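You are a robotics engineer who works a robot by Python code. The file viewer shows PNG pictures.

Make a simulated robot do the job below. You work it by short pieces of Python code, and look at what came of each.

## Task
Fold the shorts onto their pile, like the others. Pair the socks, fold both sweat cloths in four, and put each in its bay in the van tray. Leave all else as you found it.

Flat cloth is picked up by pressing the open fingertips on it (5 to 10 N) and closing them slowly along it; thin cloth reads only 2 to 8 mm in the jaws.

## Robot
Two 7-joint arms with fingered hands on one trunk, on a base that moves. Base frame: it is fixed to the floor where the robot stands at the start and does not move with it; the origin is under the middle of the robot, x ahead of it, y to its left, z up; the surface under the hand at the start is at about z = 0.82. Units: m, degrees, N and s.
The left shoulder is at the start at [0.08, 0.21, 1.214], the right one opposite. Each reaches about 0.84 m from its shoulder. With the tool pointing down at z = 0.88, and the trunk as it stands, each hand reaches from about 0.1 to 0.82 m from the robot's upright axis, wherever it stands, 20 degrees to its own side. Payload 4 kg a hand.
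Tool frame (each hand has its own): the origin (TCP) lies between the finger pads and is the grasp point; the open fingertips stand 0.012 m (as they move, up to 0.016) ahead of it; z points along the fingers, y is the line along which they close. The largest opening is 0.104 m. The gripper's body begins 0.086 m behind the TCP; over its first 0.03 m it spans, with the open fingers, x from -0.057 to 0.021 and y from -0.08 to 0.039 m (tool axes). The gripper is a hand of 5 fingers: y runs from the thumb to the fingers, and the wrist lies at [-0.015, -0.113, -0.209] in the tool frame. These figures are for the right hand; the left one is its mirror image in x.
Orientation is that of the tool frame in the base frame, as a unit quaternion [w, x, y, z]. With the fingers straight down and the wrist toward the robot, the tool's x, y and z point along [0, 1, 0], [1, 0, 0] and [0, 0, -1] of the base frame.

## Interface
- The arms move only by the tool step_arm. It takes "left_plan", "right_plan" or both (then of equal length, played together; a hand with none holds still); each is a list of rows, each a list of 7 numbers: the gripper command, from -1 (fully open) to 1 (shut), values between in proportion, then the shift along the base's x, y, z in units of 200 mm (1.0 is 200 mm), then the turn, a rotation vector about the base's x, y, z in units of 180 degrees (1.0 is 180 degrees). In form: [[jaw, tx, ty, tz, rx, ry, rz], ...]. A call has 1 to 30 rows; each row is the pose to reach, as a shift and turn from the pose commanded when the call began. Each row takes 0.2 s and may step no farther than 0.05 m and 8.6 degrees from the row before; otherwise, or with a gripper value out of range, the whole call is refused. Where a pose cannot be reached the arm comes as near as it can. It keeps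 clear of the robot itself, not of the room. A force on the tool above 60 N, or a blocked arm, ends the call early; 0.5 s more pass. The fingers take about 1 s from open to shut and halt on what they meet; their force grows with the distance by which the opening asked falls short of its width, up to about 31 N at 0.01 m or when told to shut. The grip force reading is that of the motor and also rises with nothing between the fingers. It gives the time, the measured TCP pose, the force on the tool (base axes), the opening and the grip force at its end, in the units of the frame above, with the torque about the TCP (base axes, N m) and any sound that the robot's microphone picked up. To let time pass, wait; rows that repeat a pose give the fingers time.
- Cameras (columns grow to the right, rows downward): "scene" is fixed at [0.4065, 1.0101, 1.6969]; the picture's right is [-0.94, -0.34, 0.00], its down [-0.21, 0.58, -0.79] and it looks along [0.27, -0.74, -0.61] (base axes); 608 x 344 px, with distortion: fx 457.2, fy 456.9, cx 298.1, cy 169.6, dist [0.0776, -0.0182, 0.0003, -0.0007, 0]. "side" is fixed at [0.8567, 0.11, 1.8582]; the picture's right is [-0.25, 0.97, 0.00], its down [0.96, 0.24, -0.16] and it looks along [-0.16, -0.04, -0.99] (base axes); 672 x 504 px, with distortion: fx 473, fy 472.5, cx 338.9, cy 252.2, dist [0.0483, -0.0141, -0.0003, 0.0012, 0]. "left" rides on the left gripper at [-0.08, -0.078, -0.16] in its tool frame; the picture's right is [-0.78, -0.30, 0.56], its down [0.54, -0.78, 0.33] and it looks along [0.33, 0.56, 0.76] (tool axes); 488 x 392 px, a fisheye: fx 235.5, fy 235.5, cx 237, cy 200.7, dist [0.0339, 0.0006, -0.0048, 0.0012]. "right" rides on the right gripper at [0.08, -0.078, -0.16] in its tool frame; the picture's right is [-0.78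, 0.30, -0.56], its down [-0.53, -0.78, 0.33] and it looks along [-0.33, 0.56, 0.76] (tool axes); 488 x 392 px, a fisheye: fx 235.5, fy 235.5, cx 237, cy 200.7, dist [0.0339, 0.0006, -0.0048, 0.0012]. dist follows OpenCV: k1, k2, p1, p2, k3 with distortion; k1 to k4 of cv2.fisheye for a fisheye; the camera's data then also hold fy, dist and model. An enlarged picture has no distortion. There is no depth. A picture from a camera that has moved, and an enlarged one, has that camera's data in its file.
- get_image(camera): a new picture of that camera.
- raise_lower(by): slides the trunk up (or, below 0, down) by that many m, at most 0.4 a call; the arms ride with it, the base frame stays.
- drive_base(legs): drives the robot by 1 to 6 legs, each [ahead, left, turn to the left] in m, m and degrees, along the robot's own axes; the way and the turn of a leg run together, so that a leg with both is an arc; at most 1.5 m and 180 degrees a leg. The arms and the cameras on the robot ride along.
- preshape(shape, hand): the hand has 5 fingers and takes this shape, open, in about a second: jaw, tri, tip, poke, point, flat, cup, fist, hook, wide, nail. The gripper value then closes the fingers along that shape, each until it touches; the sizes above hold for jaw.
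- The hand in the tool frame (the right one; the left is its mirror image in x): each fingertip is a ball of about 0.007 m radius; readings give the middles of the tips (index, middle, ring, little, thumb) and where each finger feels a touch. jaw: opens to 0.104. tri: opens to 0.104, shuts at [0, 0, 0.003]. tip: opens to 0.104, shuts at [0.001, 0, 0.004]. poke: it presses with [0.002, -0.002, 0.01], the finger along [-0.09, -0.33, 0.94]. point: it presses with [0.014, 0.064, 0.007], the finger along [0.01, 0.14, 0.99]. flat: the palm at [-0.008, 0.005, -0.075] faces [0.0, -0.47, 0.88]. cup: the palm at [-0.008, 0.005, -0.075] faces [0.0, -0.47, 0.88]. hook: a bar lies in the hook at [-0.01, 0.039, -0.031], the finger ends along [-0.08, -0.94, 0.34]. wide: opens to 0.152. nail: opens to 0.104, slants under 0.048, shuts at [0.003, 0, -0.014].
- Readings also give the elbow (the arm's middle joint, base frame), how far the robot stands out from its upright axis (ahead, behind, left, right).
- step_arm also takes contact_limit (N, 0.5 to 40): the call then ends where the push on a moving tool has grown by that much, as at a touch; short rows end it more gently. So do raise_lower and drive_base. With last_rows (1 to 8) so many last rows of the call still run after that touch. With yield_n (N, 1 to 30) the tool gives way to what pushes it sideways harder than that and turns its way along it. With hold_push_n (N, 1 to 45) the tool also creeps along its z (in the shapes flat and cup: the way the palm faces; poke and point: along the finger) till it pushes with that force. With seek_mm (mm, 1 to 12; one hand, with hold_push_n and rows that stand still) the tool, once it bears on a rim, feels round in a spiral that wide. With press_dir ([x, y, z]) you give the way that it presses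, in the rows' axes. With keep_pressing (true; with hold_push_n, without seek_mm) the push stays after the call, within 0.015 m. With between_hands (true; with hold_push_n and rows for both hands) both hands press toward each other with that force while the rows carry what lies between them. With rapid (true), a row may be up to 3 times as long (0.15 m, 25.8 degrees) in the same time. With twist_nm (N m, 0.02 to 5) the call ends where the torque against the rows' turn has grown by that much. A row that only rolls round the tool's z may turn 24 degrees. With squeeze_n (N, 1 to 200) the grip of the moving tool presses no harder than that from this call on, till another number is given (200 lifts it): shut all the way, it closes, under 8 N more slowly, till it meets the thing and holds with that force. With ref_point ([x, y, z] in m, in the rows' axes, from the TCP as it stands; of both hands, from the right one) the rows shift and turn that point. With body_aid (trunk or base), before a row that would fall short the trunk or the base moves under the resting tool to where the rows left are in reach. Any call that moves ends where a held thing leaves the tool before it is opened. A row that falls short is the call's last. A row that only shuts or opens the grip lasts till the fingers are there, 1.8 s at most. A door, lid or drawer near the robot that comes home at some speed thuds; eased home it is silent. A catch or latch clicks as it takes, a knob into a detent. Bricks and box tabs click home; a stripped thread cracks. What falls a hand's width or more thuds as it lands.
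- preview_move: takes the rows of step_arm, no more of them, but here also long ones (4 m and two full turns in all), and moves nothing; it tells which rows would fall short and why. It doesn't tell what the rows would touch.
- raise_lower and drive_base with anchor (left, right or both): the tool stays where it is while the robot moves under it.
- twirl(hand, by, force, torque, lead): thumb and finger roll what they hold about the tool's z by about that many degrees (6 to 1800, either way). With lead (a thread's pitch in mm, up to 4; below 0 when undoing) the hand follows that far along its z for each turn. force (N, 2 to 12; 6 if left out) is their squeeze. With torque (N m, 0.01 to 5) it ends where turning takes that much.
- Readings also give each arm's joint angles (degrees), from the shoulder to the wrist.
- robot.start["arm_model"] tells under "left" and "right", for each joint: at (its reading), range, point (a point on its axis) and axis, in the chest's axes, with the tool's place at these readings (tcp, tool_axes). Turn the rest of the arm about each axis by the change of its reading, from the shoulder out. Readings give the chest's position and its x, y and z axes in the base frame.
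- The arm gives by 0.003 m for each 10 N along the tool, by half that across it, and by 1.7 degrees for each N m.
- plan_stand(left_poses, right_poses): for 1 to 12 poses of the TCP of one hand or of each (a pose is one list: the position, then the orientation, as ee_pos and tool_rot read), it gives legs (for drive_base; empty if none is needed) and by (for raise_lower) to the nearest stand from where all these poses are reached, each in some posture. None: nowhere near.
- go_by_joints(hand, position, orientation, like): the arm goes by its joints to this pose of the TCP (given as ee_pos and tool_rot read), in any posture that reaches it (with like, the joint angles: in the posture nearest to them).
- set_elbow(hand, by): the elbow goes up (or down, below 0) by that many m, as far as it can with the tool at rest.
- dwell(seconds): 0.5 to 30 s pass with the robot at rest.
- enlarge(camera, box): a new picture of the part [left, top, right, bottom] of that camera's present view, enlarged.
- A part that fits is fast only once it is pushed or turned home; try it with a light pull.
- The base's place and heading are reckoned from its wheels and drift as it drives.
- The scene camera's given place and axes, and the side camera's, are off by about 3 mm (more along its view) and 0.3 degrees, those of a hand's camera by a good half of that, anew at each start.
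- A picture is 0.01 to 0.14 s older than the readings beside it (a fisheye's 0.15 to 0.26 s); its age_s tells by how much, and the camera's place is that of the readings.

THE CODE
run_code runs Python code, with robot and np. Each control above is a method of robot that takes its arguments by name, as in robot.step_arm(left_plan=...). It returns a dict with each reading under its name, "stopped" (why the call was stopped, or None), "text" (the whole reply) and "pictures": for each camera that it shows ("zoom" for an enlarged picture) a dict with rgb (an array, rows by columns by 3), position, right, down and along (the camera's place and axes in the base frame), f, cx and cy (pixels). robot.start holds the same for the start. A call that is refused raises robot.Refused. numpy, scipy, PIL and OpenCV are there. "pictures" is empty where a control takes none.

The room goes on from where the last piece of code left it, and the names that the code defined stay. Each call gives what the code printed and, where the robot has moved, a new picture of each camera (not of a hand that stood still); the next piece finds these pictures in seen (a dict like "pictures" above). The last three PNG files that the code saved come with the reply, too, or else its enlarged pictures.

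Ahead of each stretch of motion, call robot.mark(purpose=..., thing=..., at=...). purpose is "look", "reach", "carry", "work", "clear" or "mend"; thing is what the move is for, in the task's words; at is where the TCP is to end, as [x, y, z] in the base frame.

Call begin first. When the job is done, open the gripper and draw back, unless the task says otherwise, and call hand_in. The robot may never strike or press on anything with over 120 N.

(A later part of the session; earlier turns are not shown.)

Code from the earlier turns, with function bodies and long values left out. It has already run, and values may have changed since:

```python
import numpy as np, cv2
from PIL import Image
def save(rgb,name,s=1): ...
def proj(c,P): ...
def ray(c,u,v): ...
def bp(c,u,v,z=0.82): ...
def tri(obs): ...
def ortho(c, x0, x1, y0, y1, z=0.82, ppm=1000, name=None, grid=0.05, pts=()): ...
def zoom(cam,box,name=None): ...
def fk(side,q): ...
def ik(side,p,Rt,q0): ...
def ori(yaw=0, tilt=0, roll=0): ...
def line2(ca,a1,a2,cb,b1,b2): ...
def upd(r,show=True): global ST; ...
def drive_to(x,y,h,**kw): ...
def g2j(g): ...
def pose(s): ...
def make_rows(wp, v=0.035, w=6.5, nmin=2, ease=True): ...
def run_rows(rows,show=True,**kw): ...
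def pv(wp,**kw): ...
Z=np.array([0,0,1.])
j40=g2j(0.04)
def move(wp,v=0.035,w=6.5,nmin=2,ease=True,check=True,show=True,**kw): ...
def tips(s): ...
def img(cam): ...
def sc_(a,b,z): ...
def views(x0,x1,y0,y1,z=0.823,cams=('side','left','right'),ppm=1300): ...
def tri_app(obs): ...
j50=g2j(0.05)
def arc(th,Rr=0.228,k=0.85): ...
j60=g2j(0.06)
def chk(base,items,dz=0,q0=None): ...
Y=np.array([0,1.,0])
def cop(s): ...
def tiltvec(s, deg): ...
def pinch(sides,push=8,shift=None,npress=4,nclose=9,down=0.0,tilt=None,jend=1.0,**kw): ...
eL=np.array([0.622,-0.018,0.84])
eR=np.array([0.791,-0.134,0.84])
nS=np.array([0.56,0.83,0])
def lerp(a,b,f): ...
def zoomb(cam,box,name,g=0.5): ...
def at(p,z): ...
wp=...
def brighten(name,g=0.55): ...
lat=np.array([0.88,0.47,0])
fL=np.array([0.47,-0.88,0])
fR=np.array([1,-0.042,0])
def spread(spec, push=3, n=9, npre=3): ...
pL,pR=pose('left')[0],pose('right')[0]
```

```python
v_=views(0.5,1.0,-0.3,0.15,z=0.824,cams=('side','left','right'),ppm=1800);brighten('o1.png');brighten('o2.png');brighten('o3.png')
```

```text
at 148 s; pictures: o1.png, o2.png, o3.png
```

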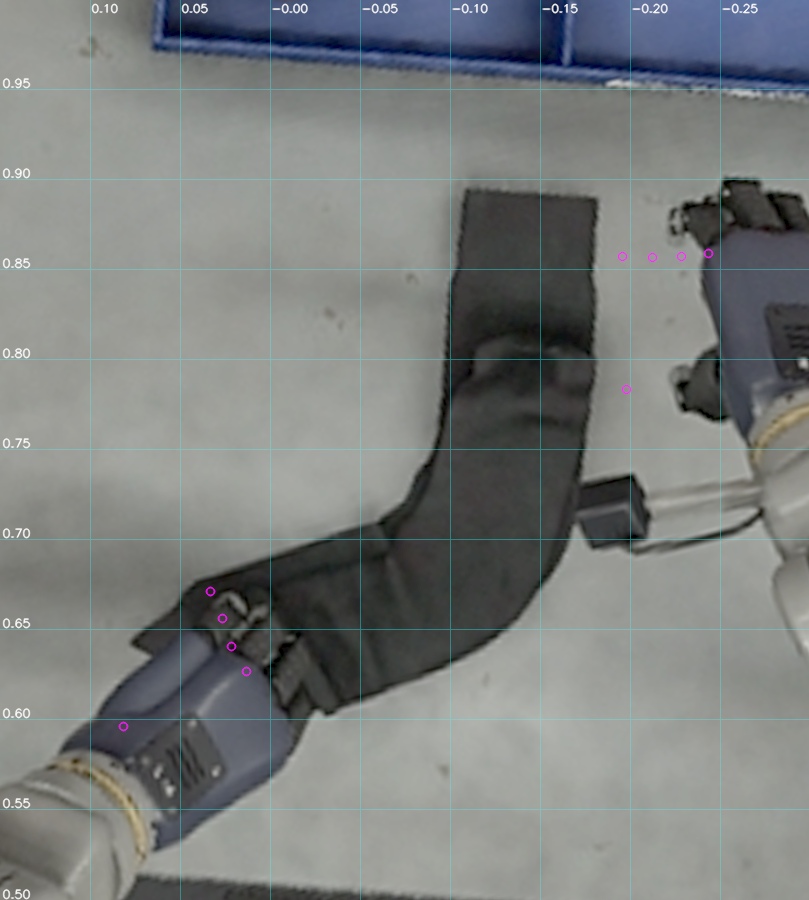

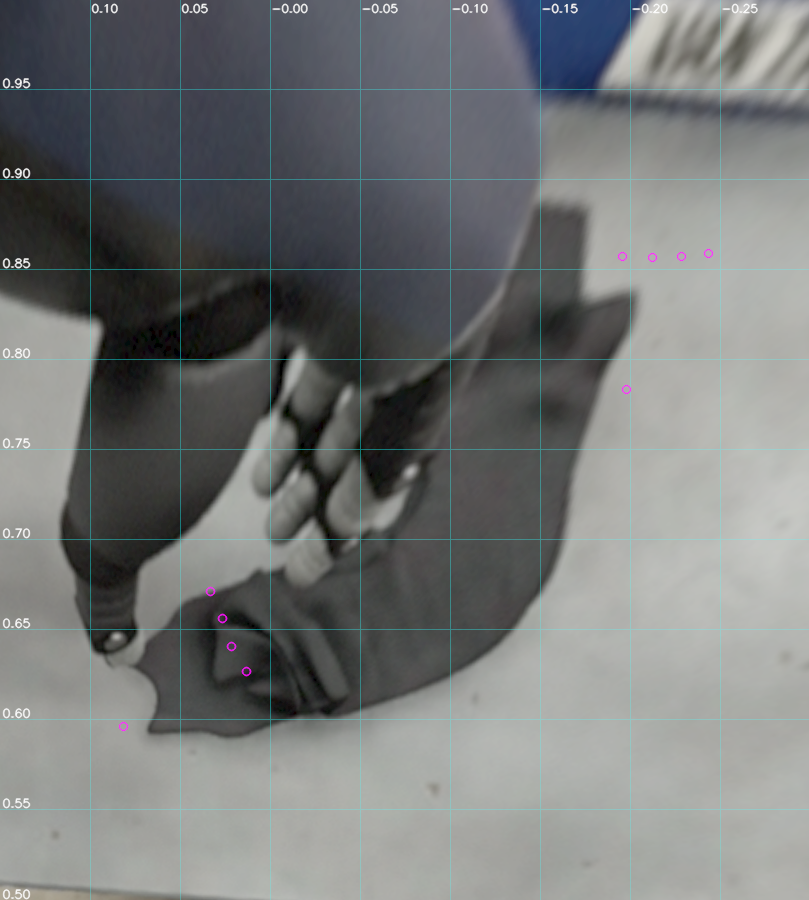

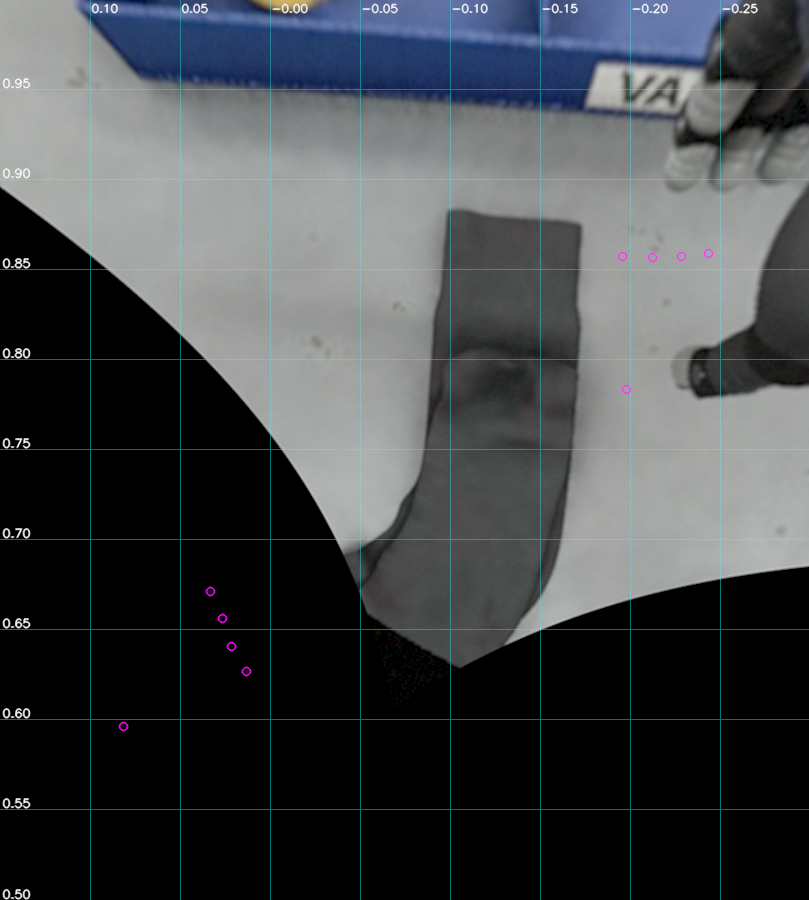

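```python
j70=g2j(0.07);aK=np.array([0.682,-0.106,0.841])
robot.mark(purpose='reach',thing='socks',at=aK.tolist())
wp={'left':[(aK+np.array([-0.008,0.02,0.045]),ori(-37,0.3),j70),(aK,ori(-35,0.3),j70)],
    'right':[([0.80,-0.38,0.96],ori(15,5),j60),([0.78,-0.45,0.98],ori(25,8),j60)]}
r=move(wp,v=0.035,show=False)
r=pinch(['left'],9,down=0.003,npress=4,nclose=10)
print(np.round(tips('left'),4),cop('left'))
zA=zoomb('left',[160,150,340,330],'z1.png');zC=zoomb('scene',[265,125,375,215],'z3.png')
```

```text
left [ 0.6851 -0.1068  0.8335] F [1.5, -0.7, 9.9] gap 0.012 grip 31.4 elb [0.349 0.087 0.915] q [ 17.  11. -34. 102.  13. -74. -10.]
right [ 0.7798 -0.4496  0.9814] F [0.1, 0.0, 0.2] gap 0.0591 grip 0.0 elb [ 0.4   -0.546  1.023] q [ 48.  53. -48.  83.  58. -76. -20.]
t 156.4 base [0.2106, -0.1385, -5.6] chest z 1.2128 stopped None
[[ 0.694  -0.1202  0.8299]
 [ 0.7016 -0.1056  0.8312]
 [ 0.7097 -0.0898  0.8328]
 [ 0.7189 -0.0781  0.8454]
 [ 0.68   -0.1056  0.8331]] 0.013926400490164258
at 157 s; pictures: scene, right, left, side, z1.png, z3.png
```

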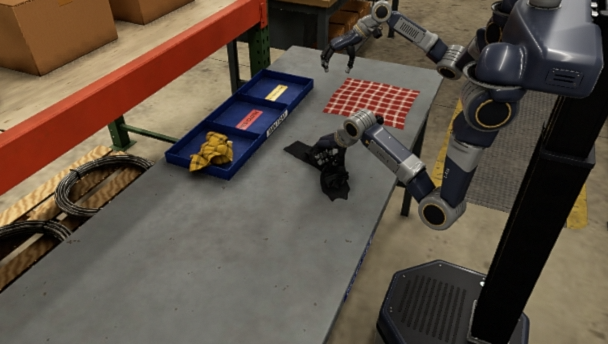

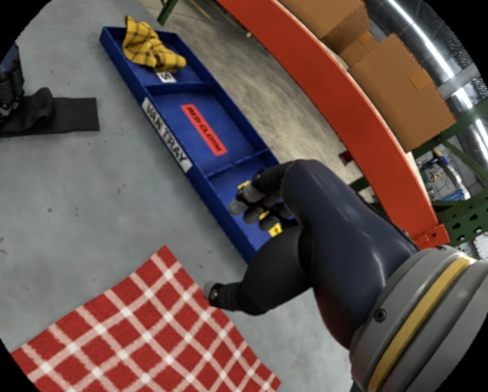

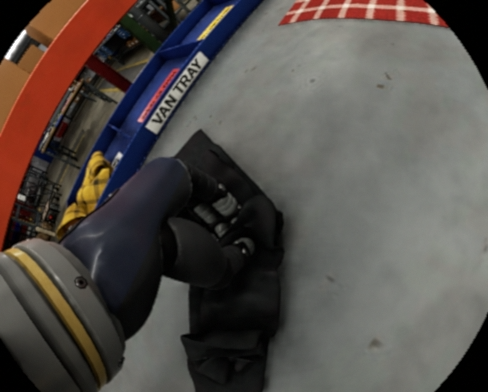

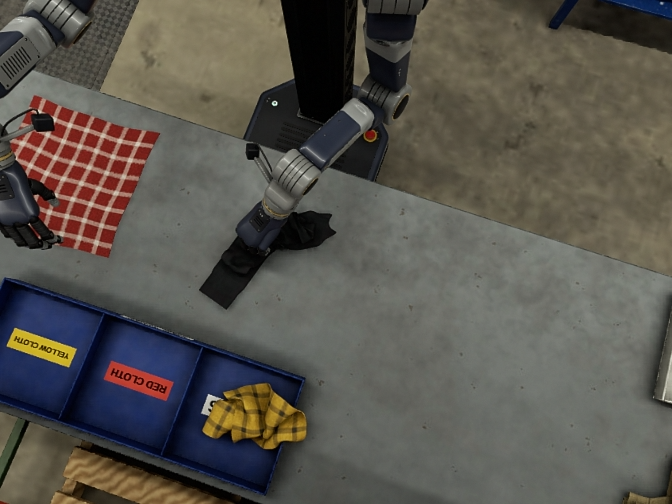

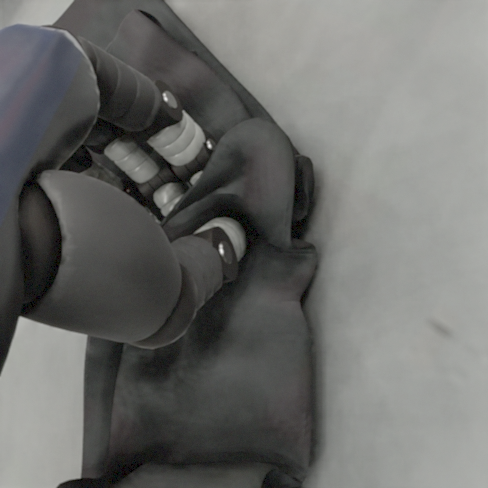

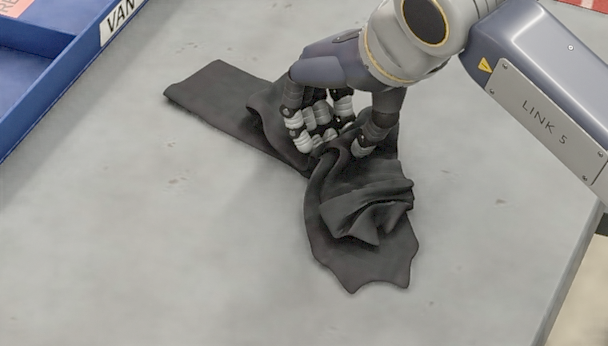

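```python
pL=pose('left')[0]
robot.mark(purpose='work',thing='socks',at=[0.80,-0.19,1.07])
wp={'left':[(pL+Z*0.04,ori(-35,2,-2),1),([0.71,-0.115,0.98],ori(-35,9,-10),1),([0.80,-0.19,1.07],ori(-35,14,-16),1)]}
r=move(wp,v=0.026)
zA=zoomb('right',[0,10,170,180],'z1.png');zC=zoomb('scene',[240,30,400,190],'z3.png')
```

```text
left [ 0.7982 -0.1879  1.0634] F [0.1, -0.6, -0.1] gap 0.0082 grip 30.7 elb [0.534 0.071 1.012] q [  4.  51. -21.  86.  40. -83.   5.]
right [ 0.78   -0.4497  0.9814] F [-0.8, -0.5, -0.1] gap 0.0591 grip 0.1 elb [ 0.397 -0.544  1.021] q [ 48.  53. -48.  84.  58. -76. -20.]
t 159.7 base [0.2106, -0.1385, -5.6] chest z 1.2122 stopped None
at 160 s; pictures: scene, left, side, z1.png, z3.png
```

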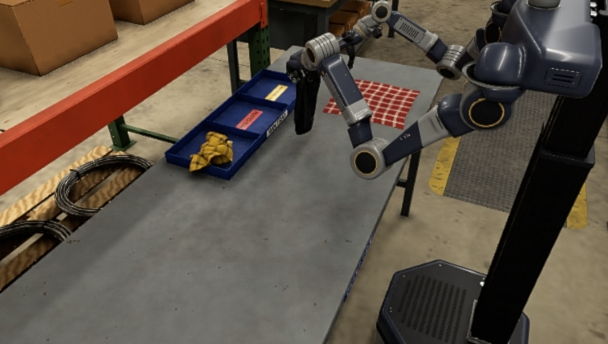

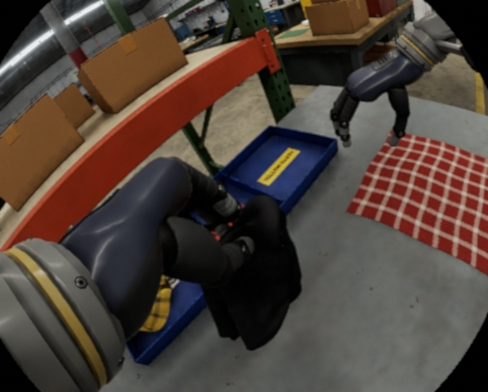

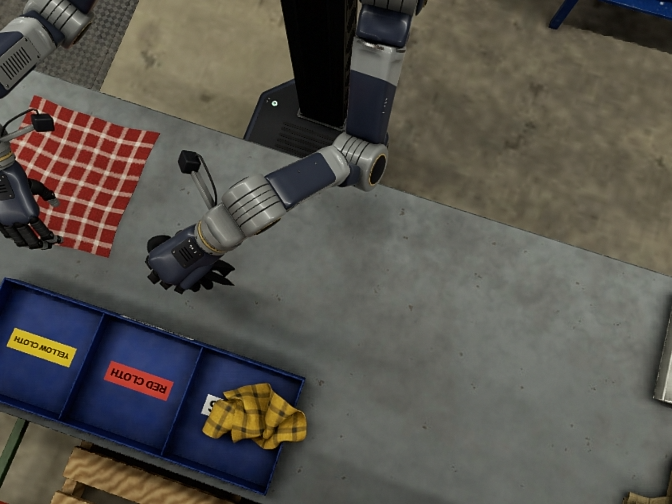

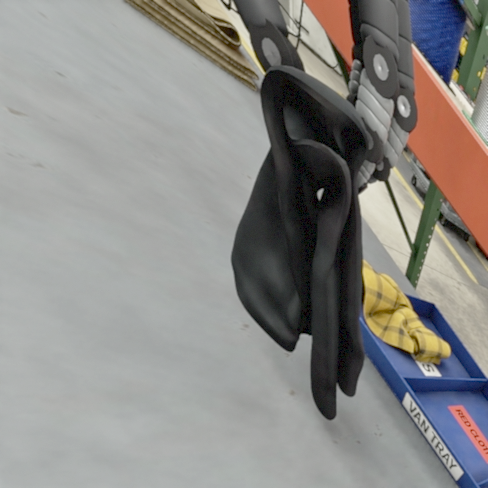

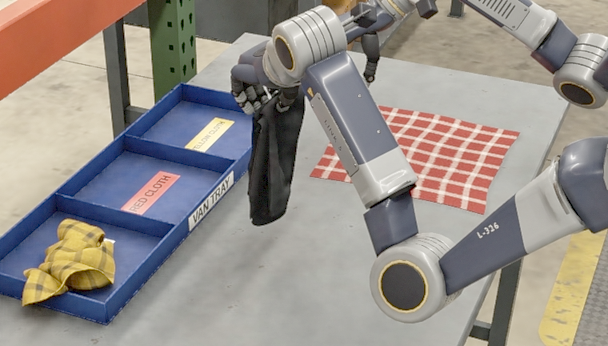

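```python
zA=zoomb('left',[170,180,350,360],'z1.png',0.4);zC=zoomb('scene',[265,60,345,145],'z3.png',0.4);zB=zoomb('side',[140,230,250,310],'z2.png',0.4)
```

```text
at 161 s; pictures: z1.png, z3.png, z2.png
```

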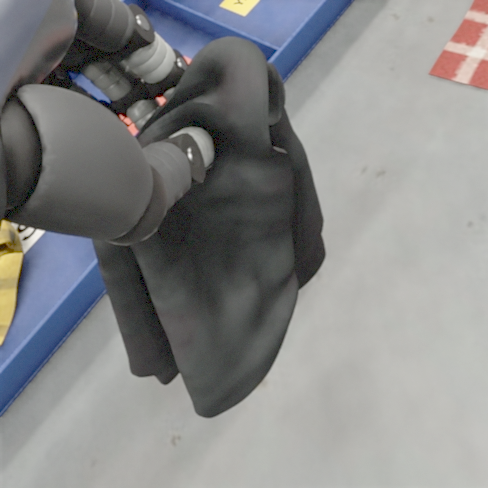

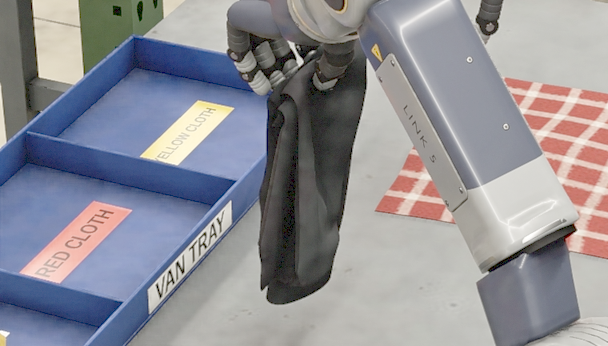

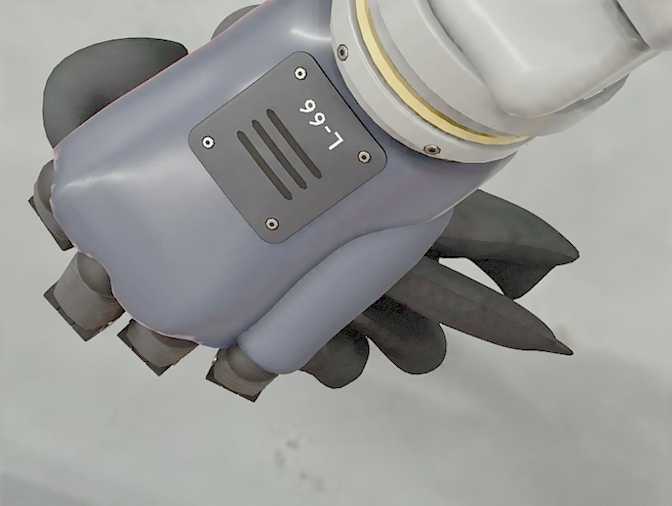

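```python
robot.mark(purpose='work',thing='socks',at=[0.65,-0.272,0.848])
wp={'left':[([0.86,-0.26,1.055],None,1),([0.885,-0.285,1.022],ori(-35,16,-16),1),([0.84,-0.283,0.975],ori(-35,20,-13),1),([0.74,-0.277,0.912],ori(-35,24,-6),1),([0.65,-0.272,0.85],ori(-35,26,0),1)]}
r=move(wp,v=0.022)
v_=views(0.5,1.0,-0.5,-0.05,z=0.824,cams=('side','right','scene'),ppm=1800);brighten('o1.png');brighten('o2.png');brighten('o3.png')
```

```text
left [ 0.6498 -0.2736  0.85  ] F [0.1, -0.6, 0.0] gap 0.008 grip 31.0 elb [0.317 0.077 0.91 ] q [-13.   4. -33.  98. -20. -41.  24.]
right [ 0.7801 -0.4501  0.9812] F [-0.6, 0.7, 0.2] gap 0.0591 grip 0.1 elb [ 0.398 -0.545  1.02 ] q [ 48.  53. -48.  83.  58. -76. -20.]
t 165.6 base [0.2106, -0.1385, -5.6] chest z 1.2135 stopped None
at 166 s; pictures: scene, left, side, o1.png, o2.png, o3.png
```

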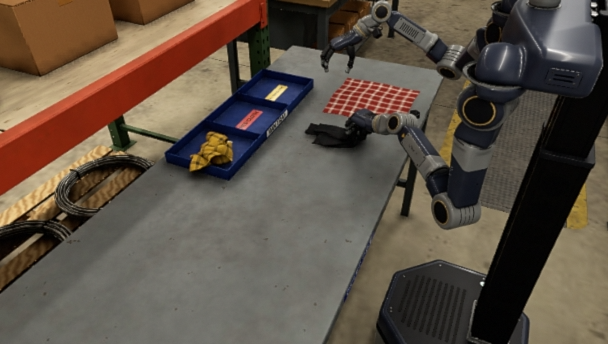

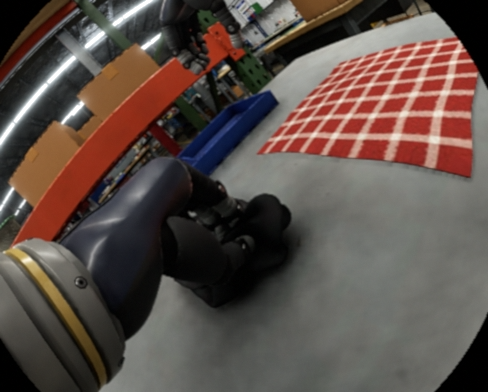

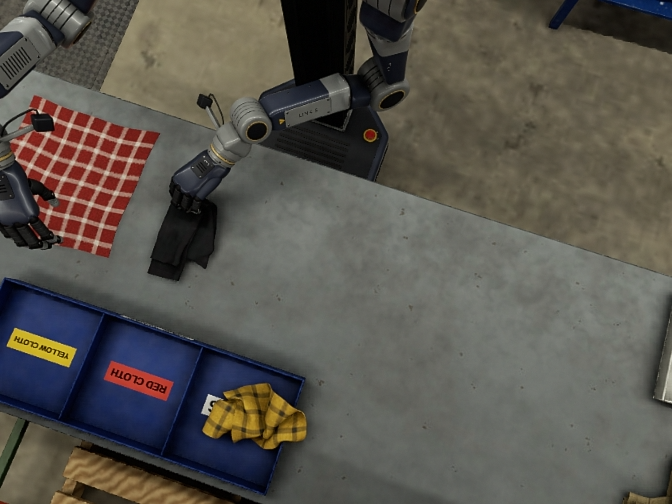

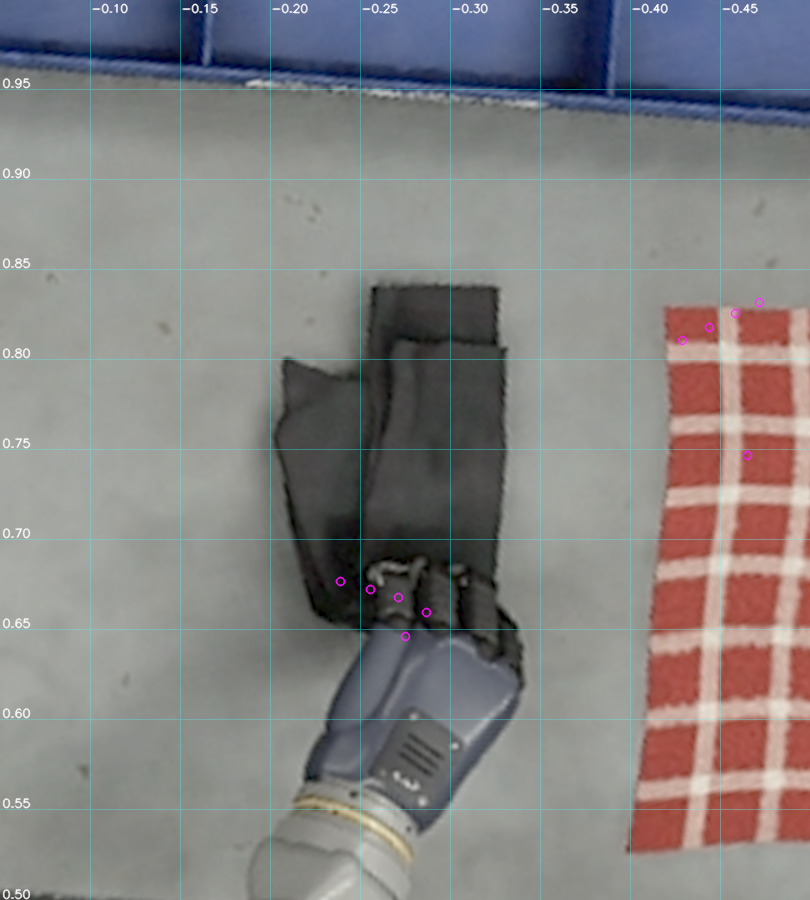

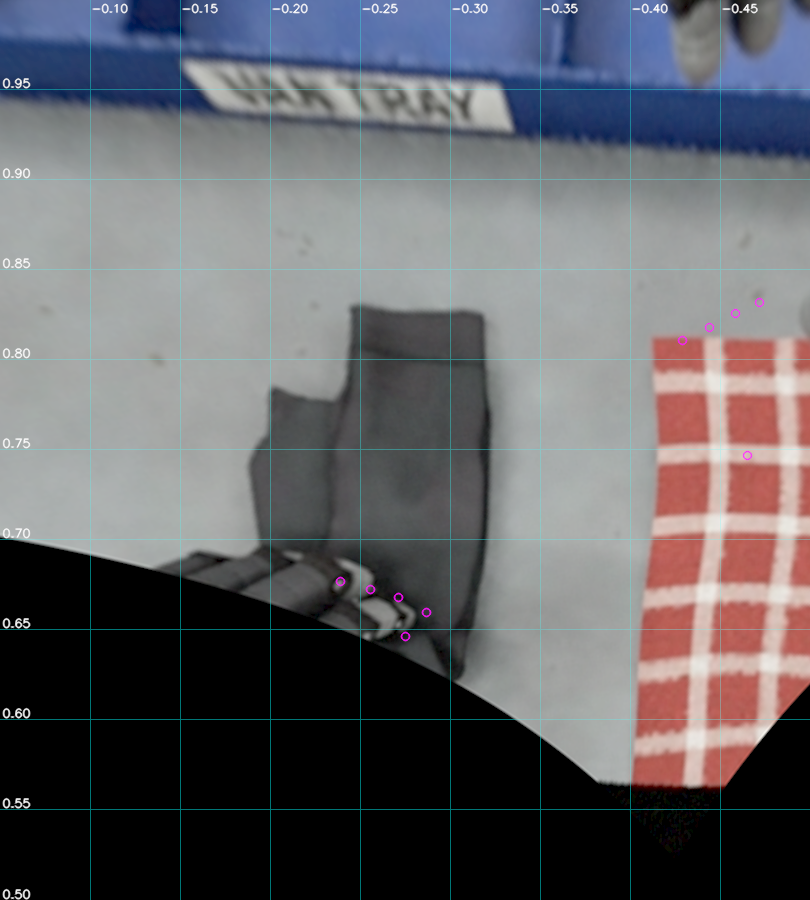

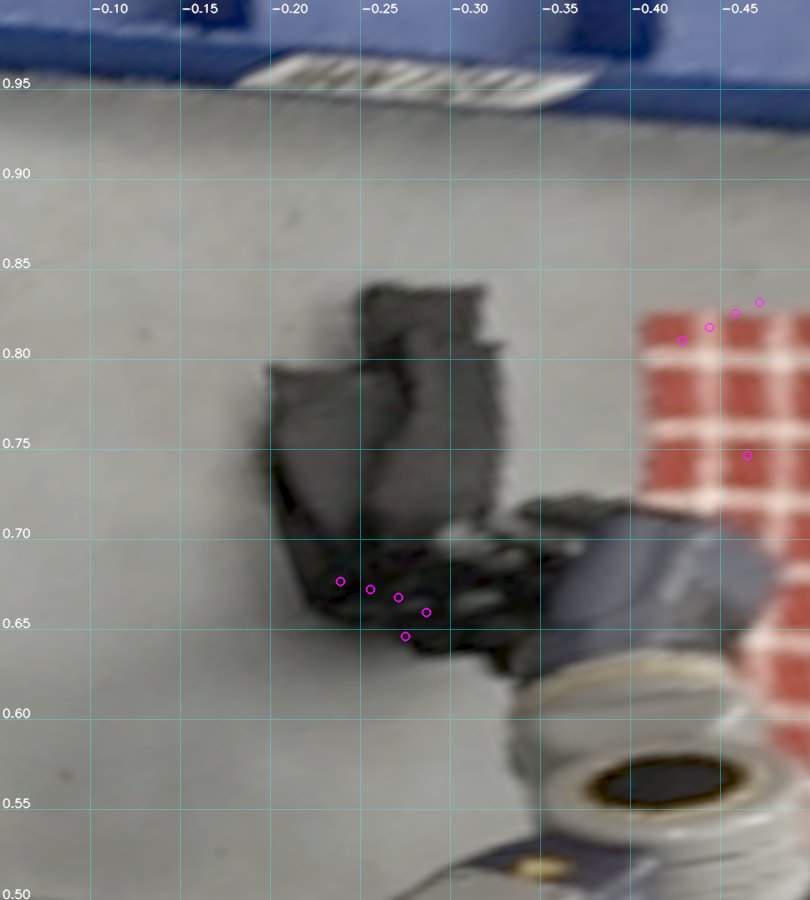

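```python
pL=pose('left')[0];cd=np.array([0.82,-0.574,0])
robot.mark(purpose='clear',thing='socks',at=[0.68,-0.15,0.97])
wp={'left':[(pL-cd*0.014+Z*0.001,ori(-35,20),j40),(pL-cd*0.04-Z*0.002,ori(-35,14),j40)]}
r=move(wp,v=0.012,show=False)
pL=pose('left')[0]
wp={'left':[(pL+Z*0.04+cd*0.003,ori(-33,12),j40),([0.70,-0.10,0.965],ori(-20,10),j60)]}
r=move(wp,v=0.035)
zY=zoom('side',[195,372,315,462],'z1.png');zY2=zoom('scene',[175,120,255,180],'z2.png');zC=zoomb('side',[130,170,250,290],'z3.png')
```

```text
left [ 0.7007 -0.099   0.9661] F [0.0, -1.3, -0.7] gap 0.0593 grip 0.1 elb [0.394 0.066 0.924] q [  0.  20. -19. 117.   2. -89.   7.]
right [ 0.7799 -0.4498  0.9813] F [-0.1, -0.7, -0.2] gap 0.0591 grip 0.0 elb [ 0.398 -0.545  1.02 ] q [ 48.  53. -48.  83.  58. -76. -20.]
t 169.2 base [0.2106, -0.1385, -5.6] chest z 1.2135 stopped None
at 169 s; pictures: scene, left, side, z1.png, z2.png, z3.png
```

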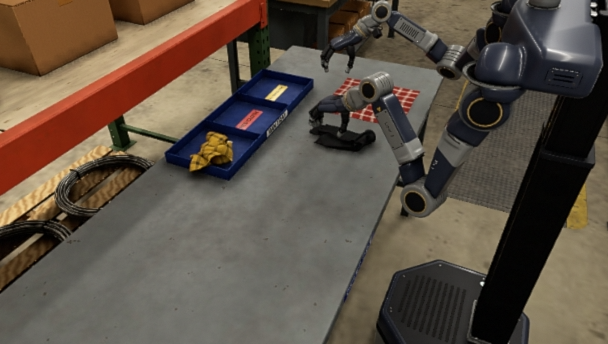

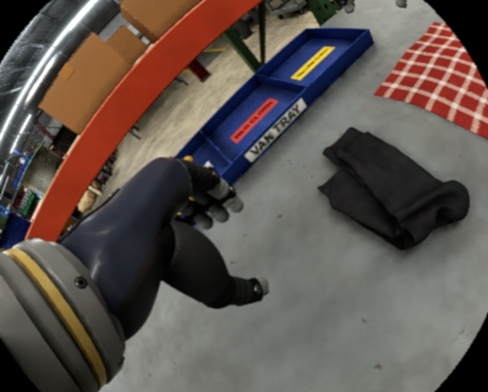

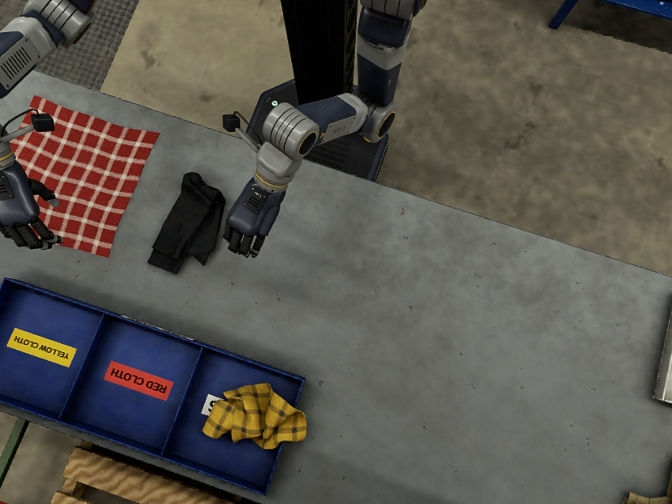

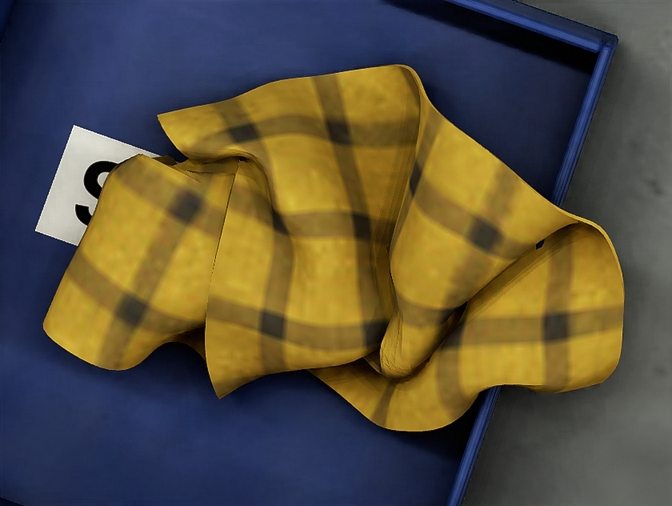

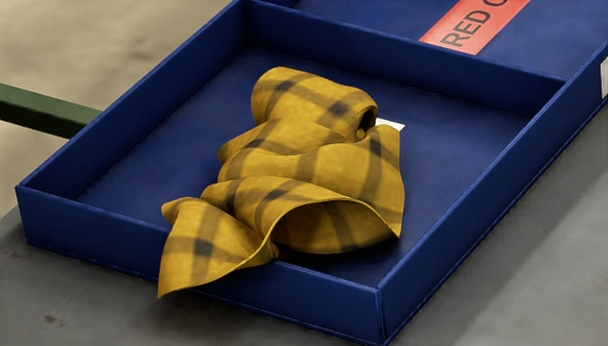

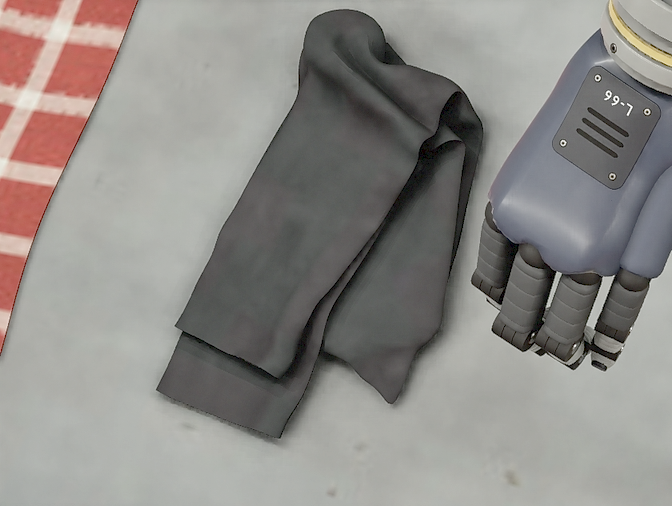

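```python
def epi(ca,pa,cb,name,zs=(0.815,0.83,0.845,0.86,0.875,0.89)):
    im=np.ascontiguousarray(cb['rgb']).copy()
    for k,p in enumerate(pa):
        for z in zs:
            u,v=proj(cb,bp(ca,*p,z))[0];cv2.circle(im,(int(u),int(v)),2,[(255,0,0),(0,255,0),(0,255,255),(255,0,255),(255,255,255),(255,128,128)][k%6],-1)
    Image.fromarray(im).resize((im.shape[1]*2,im.shape[0]*2),Image.LANCZOS).save(name)
for nm,a,b in [('C1',(160,115),(399,127)),('edge low',(402,66),(400,238)),('C2',(600,385),(160,297)),('C3',(218,397),(219,150)),('knot near C2',(553,325),(200,247)),('knot arch',(485,236),(273,194)),('edge at wall',(570,217),(275,250)),('knot C1',(243,133),(374,145))]:
    P,e=tri([(zY,*a),(zY2,*b)]);print(nm,np.round(P,4),np.round(e,4))
epi(zY,[(160,115),(600,385),(218,397),(622,300),(500,386),(605,230)],zY2,'z1.png')
zR=zoom('right',[110,0,200,90],'z2.png')
```

```text
C1 [ 1.0386 -0.0898  0.8412] [0.0006 0.0006]
edge low [ 1.0008 -0.01    0.8275] [0.0016 0.0016]
C2 [1.0901 0.0916 0.8374] [0.0017 0.0017]
C3 [ 1.13   -0.0423  0.8346] [0.0009 0.0009]
knot near C2 [1.0713 0.0715 0.8609] [0.0007 0.0007]
knot arch [1.043  0.0409 0.8815] [0.0003 0.0003]
edge at wall [1.0311 0.067  0.8661] [0.0015 0.0015]
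knot C1 [ 1.036  -0.0564  0.8511] [0.0001 0.0001]
at 169 s; pictures: z1.png, z2.png
```

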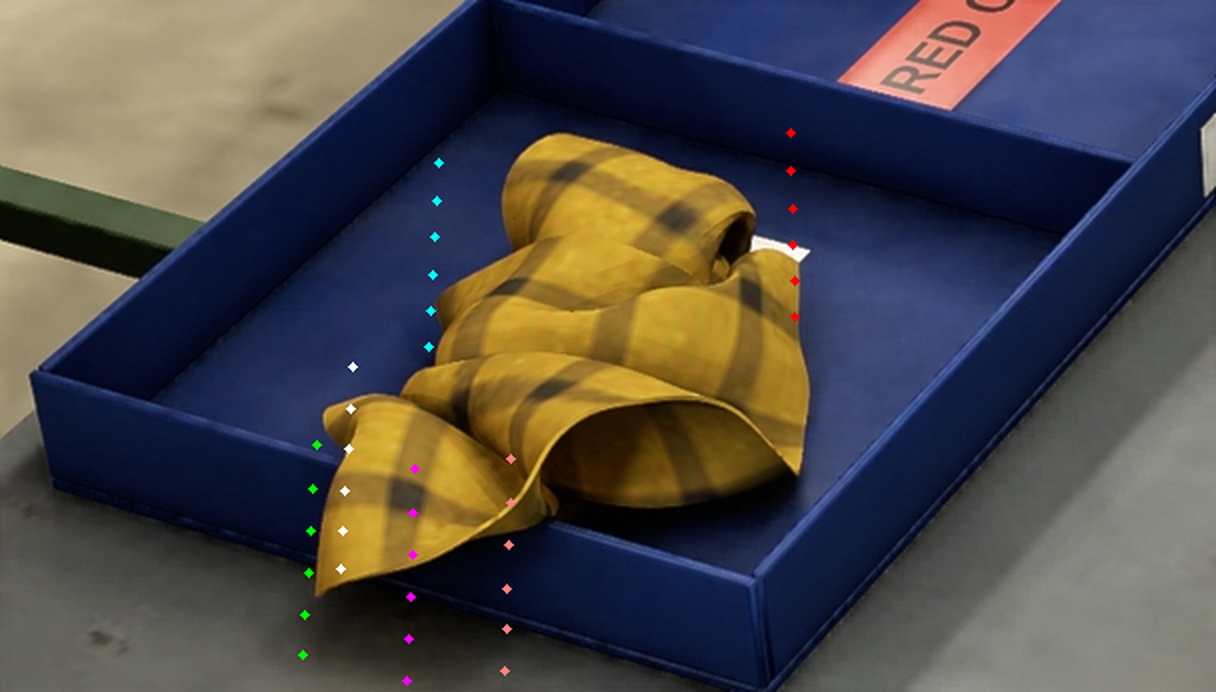

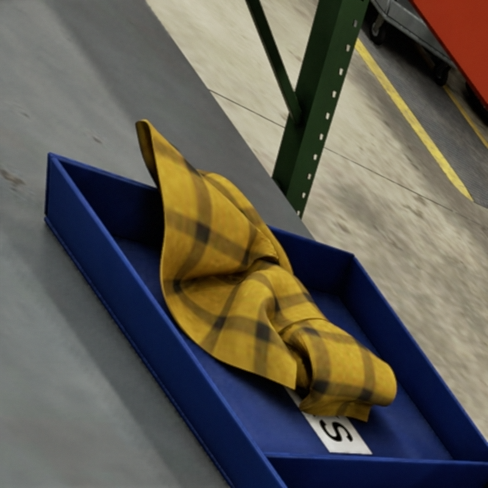

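```python
robot.mark(purpose='reach',thing='red sweat cloth',at=[0.61,-0.49,0.966])
r=drive_to(0.125,-0.53,-3.5)
v_=views(0.42,0.92,-0.82,-0.32,z=0.819,cams=('left','right','side'),ppm=1600)
```

```text
left [ 0.6165 -0.471   0.9655] F [0.3, 0.7, 0.7] gap 0.0593 grip 0.1 elb [ 0.305 -0.317  0.925] q [  0.  20. -19. 117.   2. -89.   7.]
right [ 0.7136 -0.8171  0.9821] F [-0.8, -0.7, 0.2] gap 0.0591 grip 0.0 elb [ 0.334 -0.929  1.024] q [ 48.  53. -48.  83.  58. -76. -20.]
t 172.2 base [0.1293, -0.5267, -2.4] chest z 1.2118 stopped None
at 172 s; pictures: scene, right, left, side, o1.png, o2.png, o3.png
```

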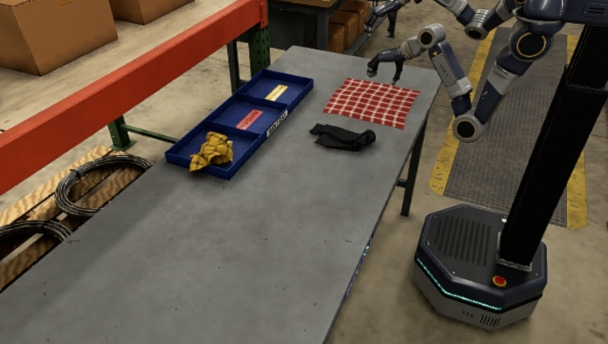

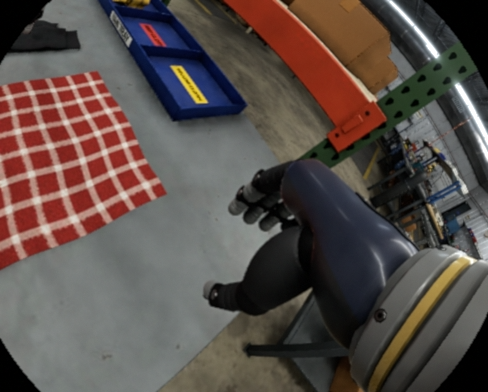

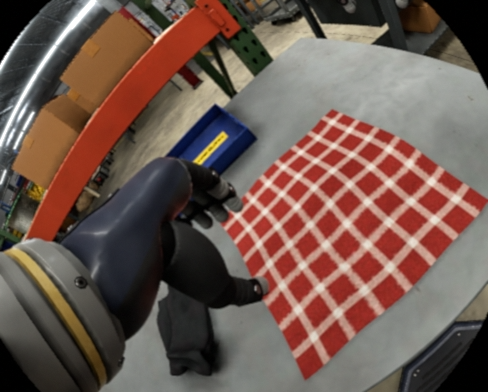

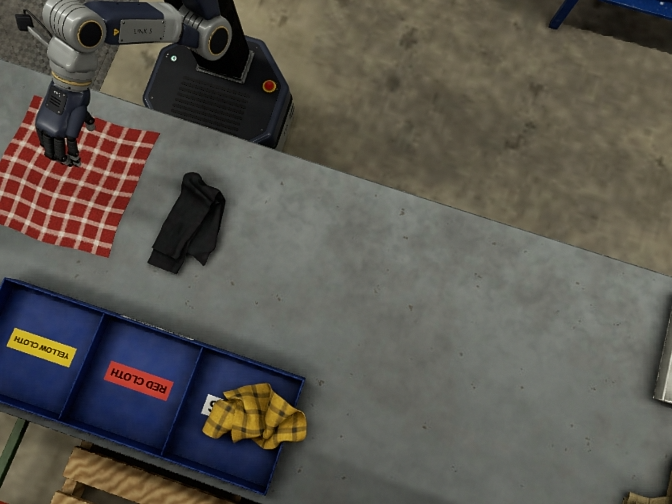

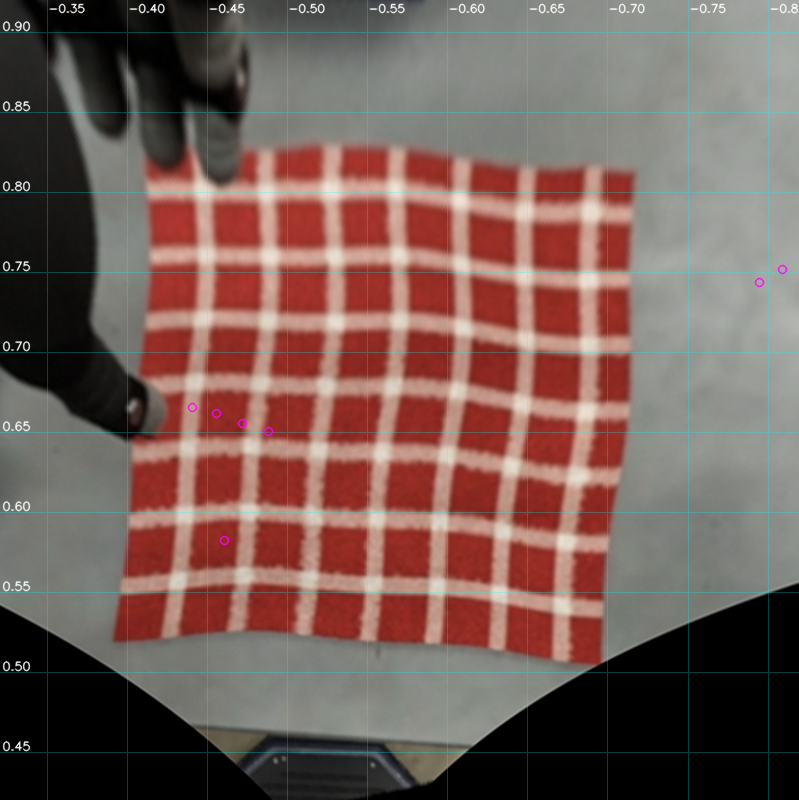

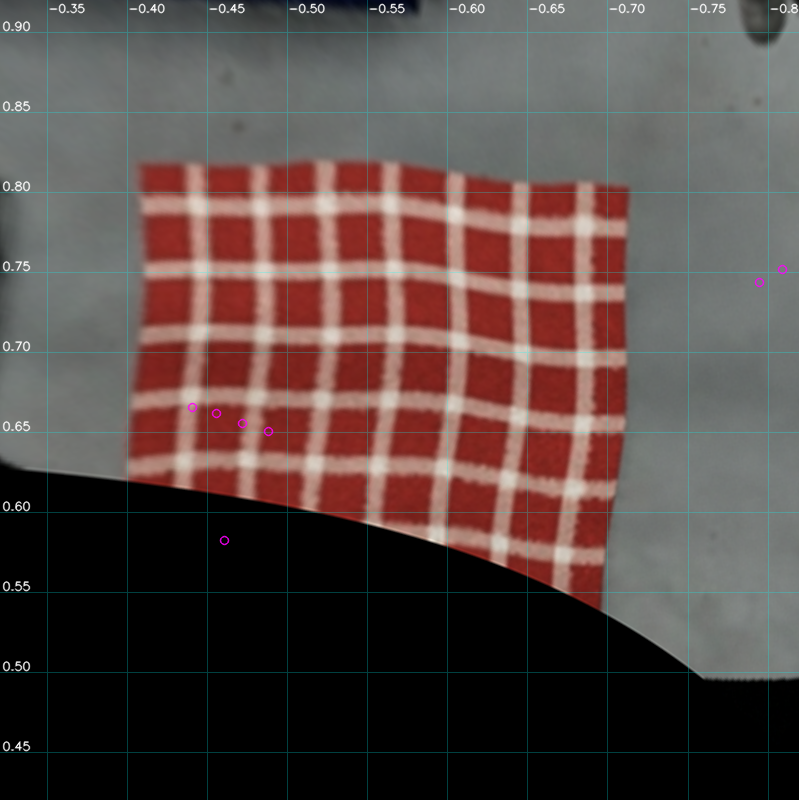

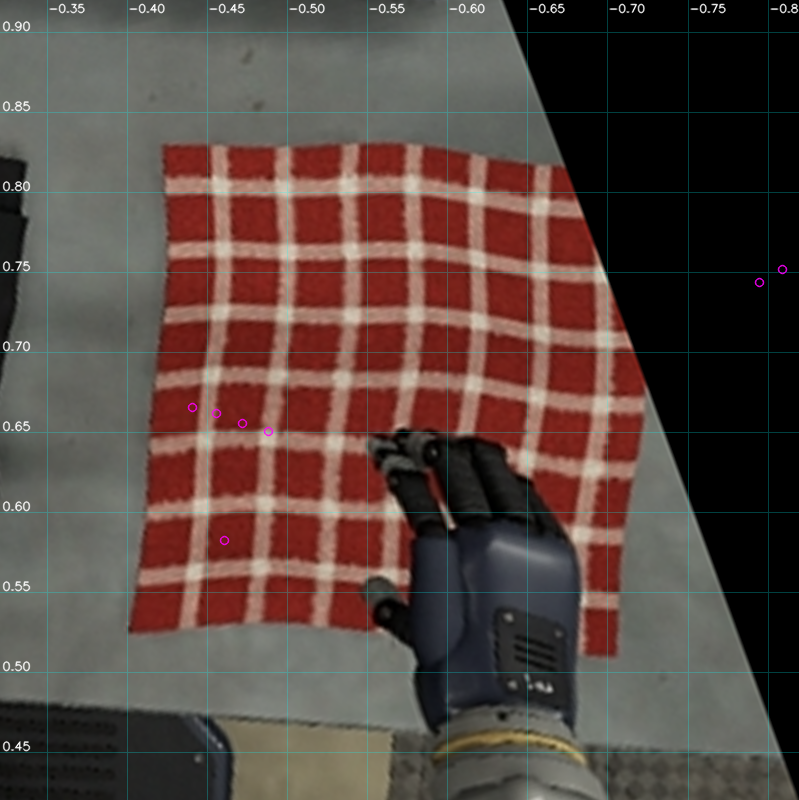

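```python
rL=np.array([0.788,-0.439,0.838]);rR=np.array([0.767,-0.685,0.838])
robot.mark(purpose='reach',thing='red sweat cloth',at=rL.tolist())
wp={'left':[(rL+np.array([-0.025,-0.003,0.04]),ori(-3,0.3),j50),(rL,None,j50)],
    'right':[(rR+np.array([-0.008,-0.02,0.04]),ori(-3,0.3),j50),(rR,None,j50)]}
r=move(wp,v=0.035)
print(np.round(tips('left'),4));print(np.round(tips('right'),4))
v_=views(0.62,0.92,-0.82,-0.32,z=0.819,cams=('left','right'),ppm=1600)
```

```text
left [ 0.7885 -0.4365  0.8382] F [0.1, -0.1, -0.1] gap 0.0502 grip 0.1 elb [ 0.395 -0.327  0.968] q [ -1.  39. -15.  64.   0. -65.  15.]
right [ 0.7659 -0.6833  0.8377] F [0.5, -0.3, -0.3] gap 0.0504 grip 0.0 elb [ 0.394 -0.837  0.999] q [ 20.  47. -56.  67.  18. -64.  34.]
t 174.9 base [0.1293, -0.5267, -2.4] chest z 1.2117 stopped None
[[ 0.8202 -0.444   0.8338]
 [ 0.8209 -0.4263  0.8349]
 [ 0.8229 -0.4123  0.838 ]
 [ 0.8244 -0.396   0.8503]
 [ 0.7552 -0.4347  0.8354]]
[[ 0.7989 -0.6786  0.8325]
 [ 0.7971 -0.6957  0.8336]
 [ 0.7974 -0.7112  0.8367]
 [ 0.7978 -0.7276  0.851 ]
 [ 0.7328 -0.6816  0.8345]]
at 175 s; pictures: scene, right, left, side, o1.png, o2.png
```

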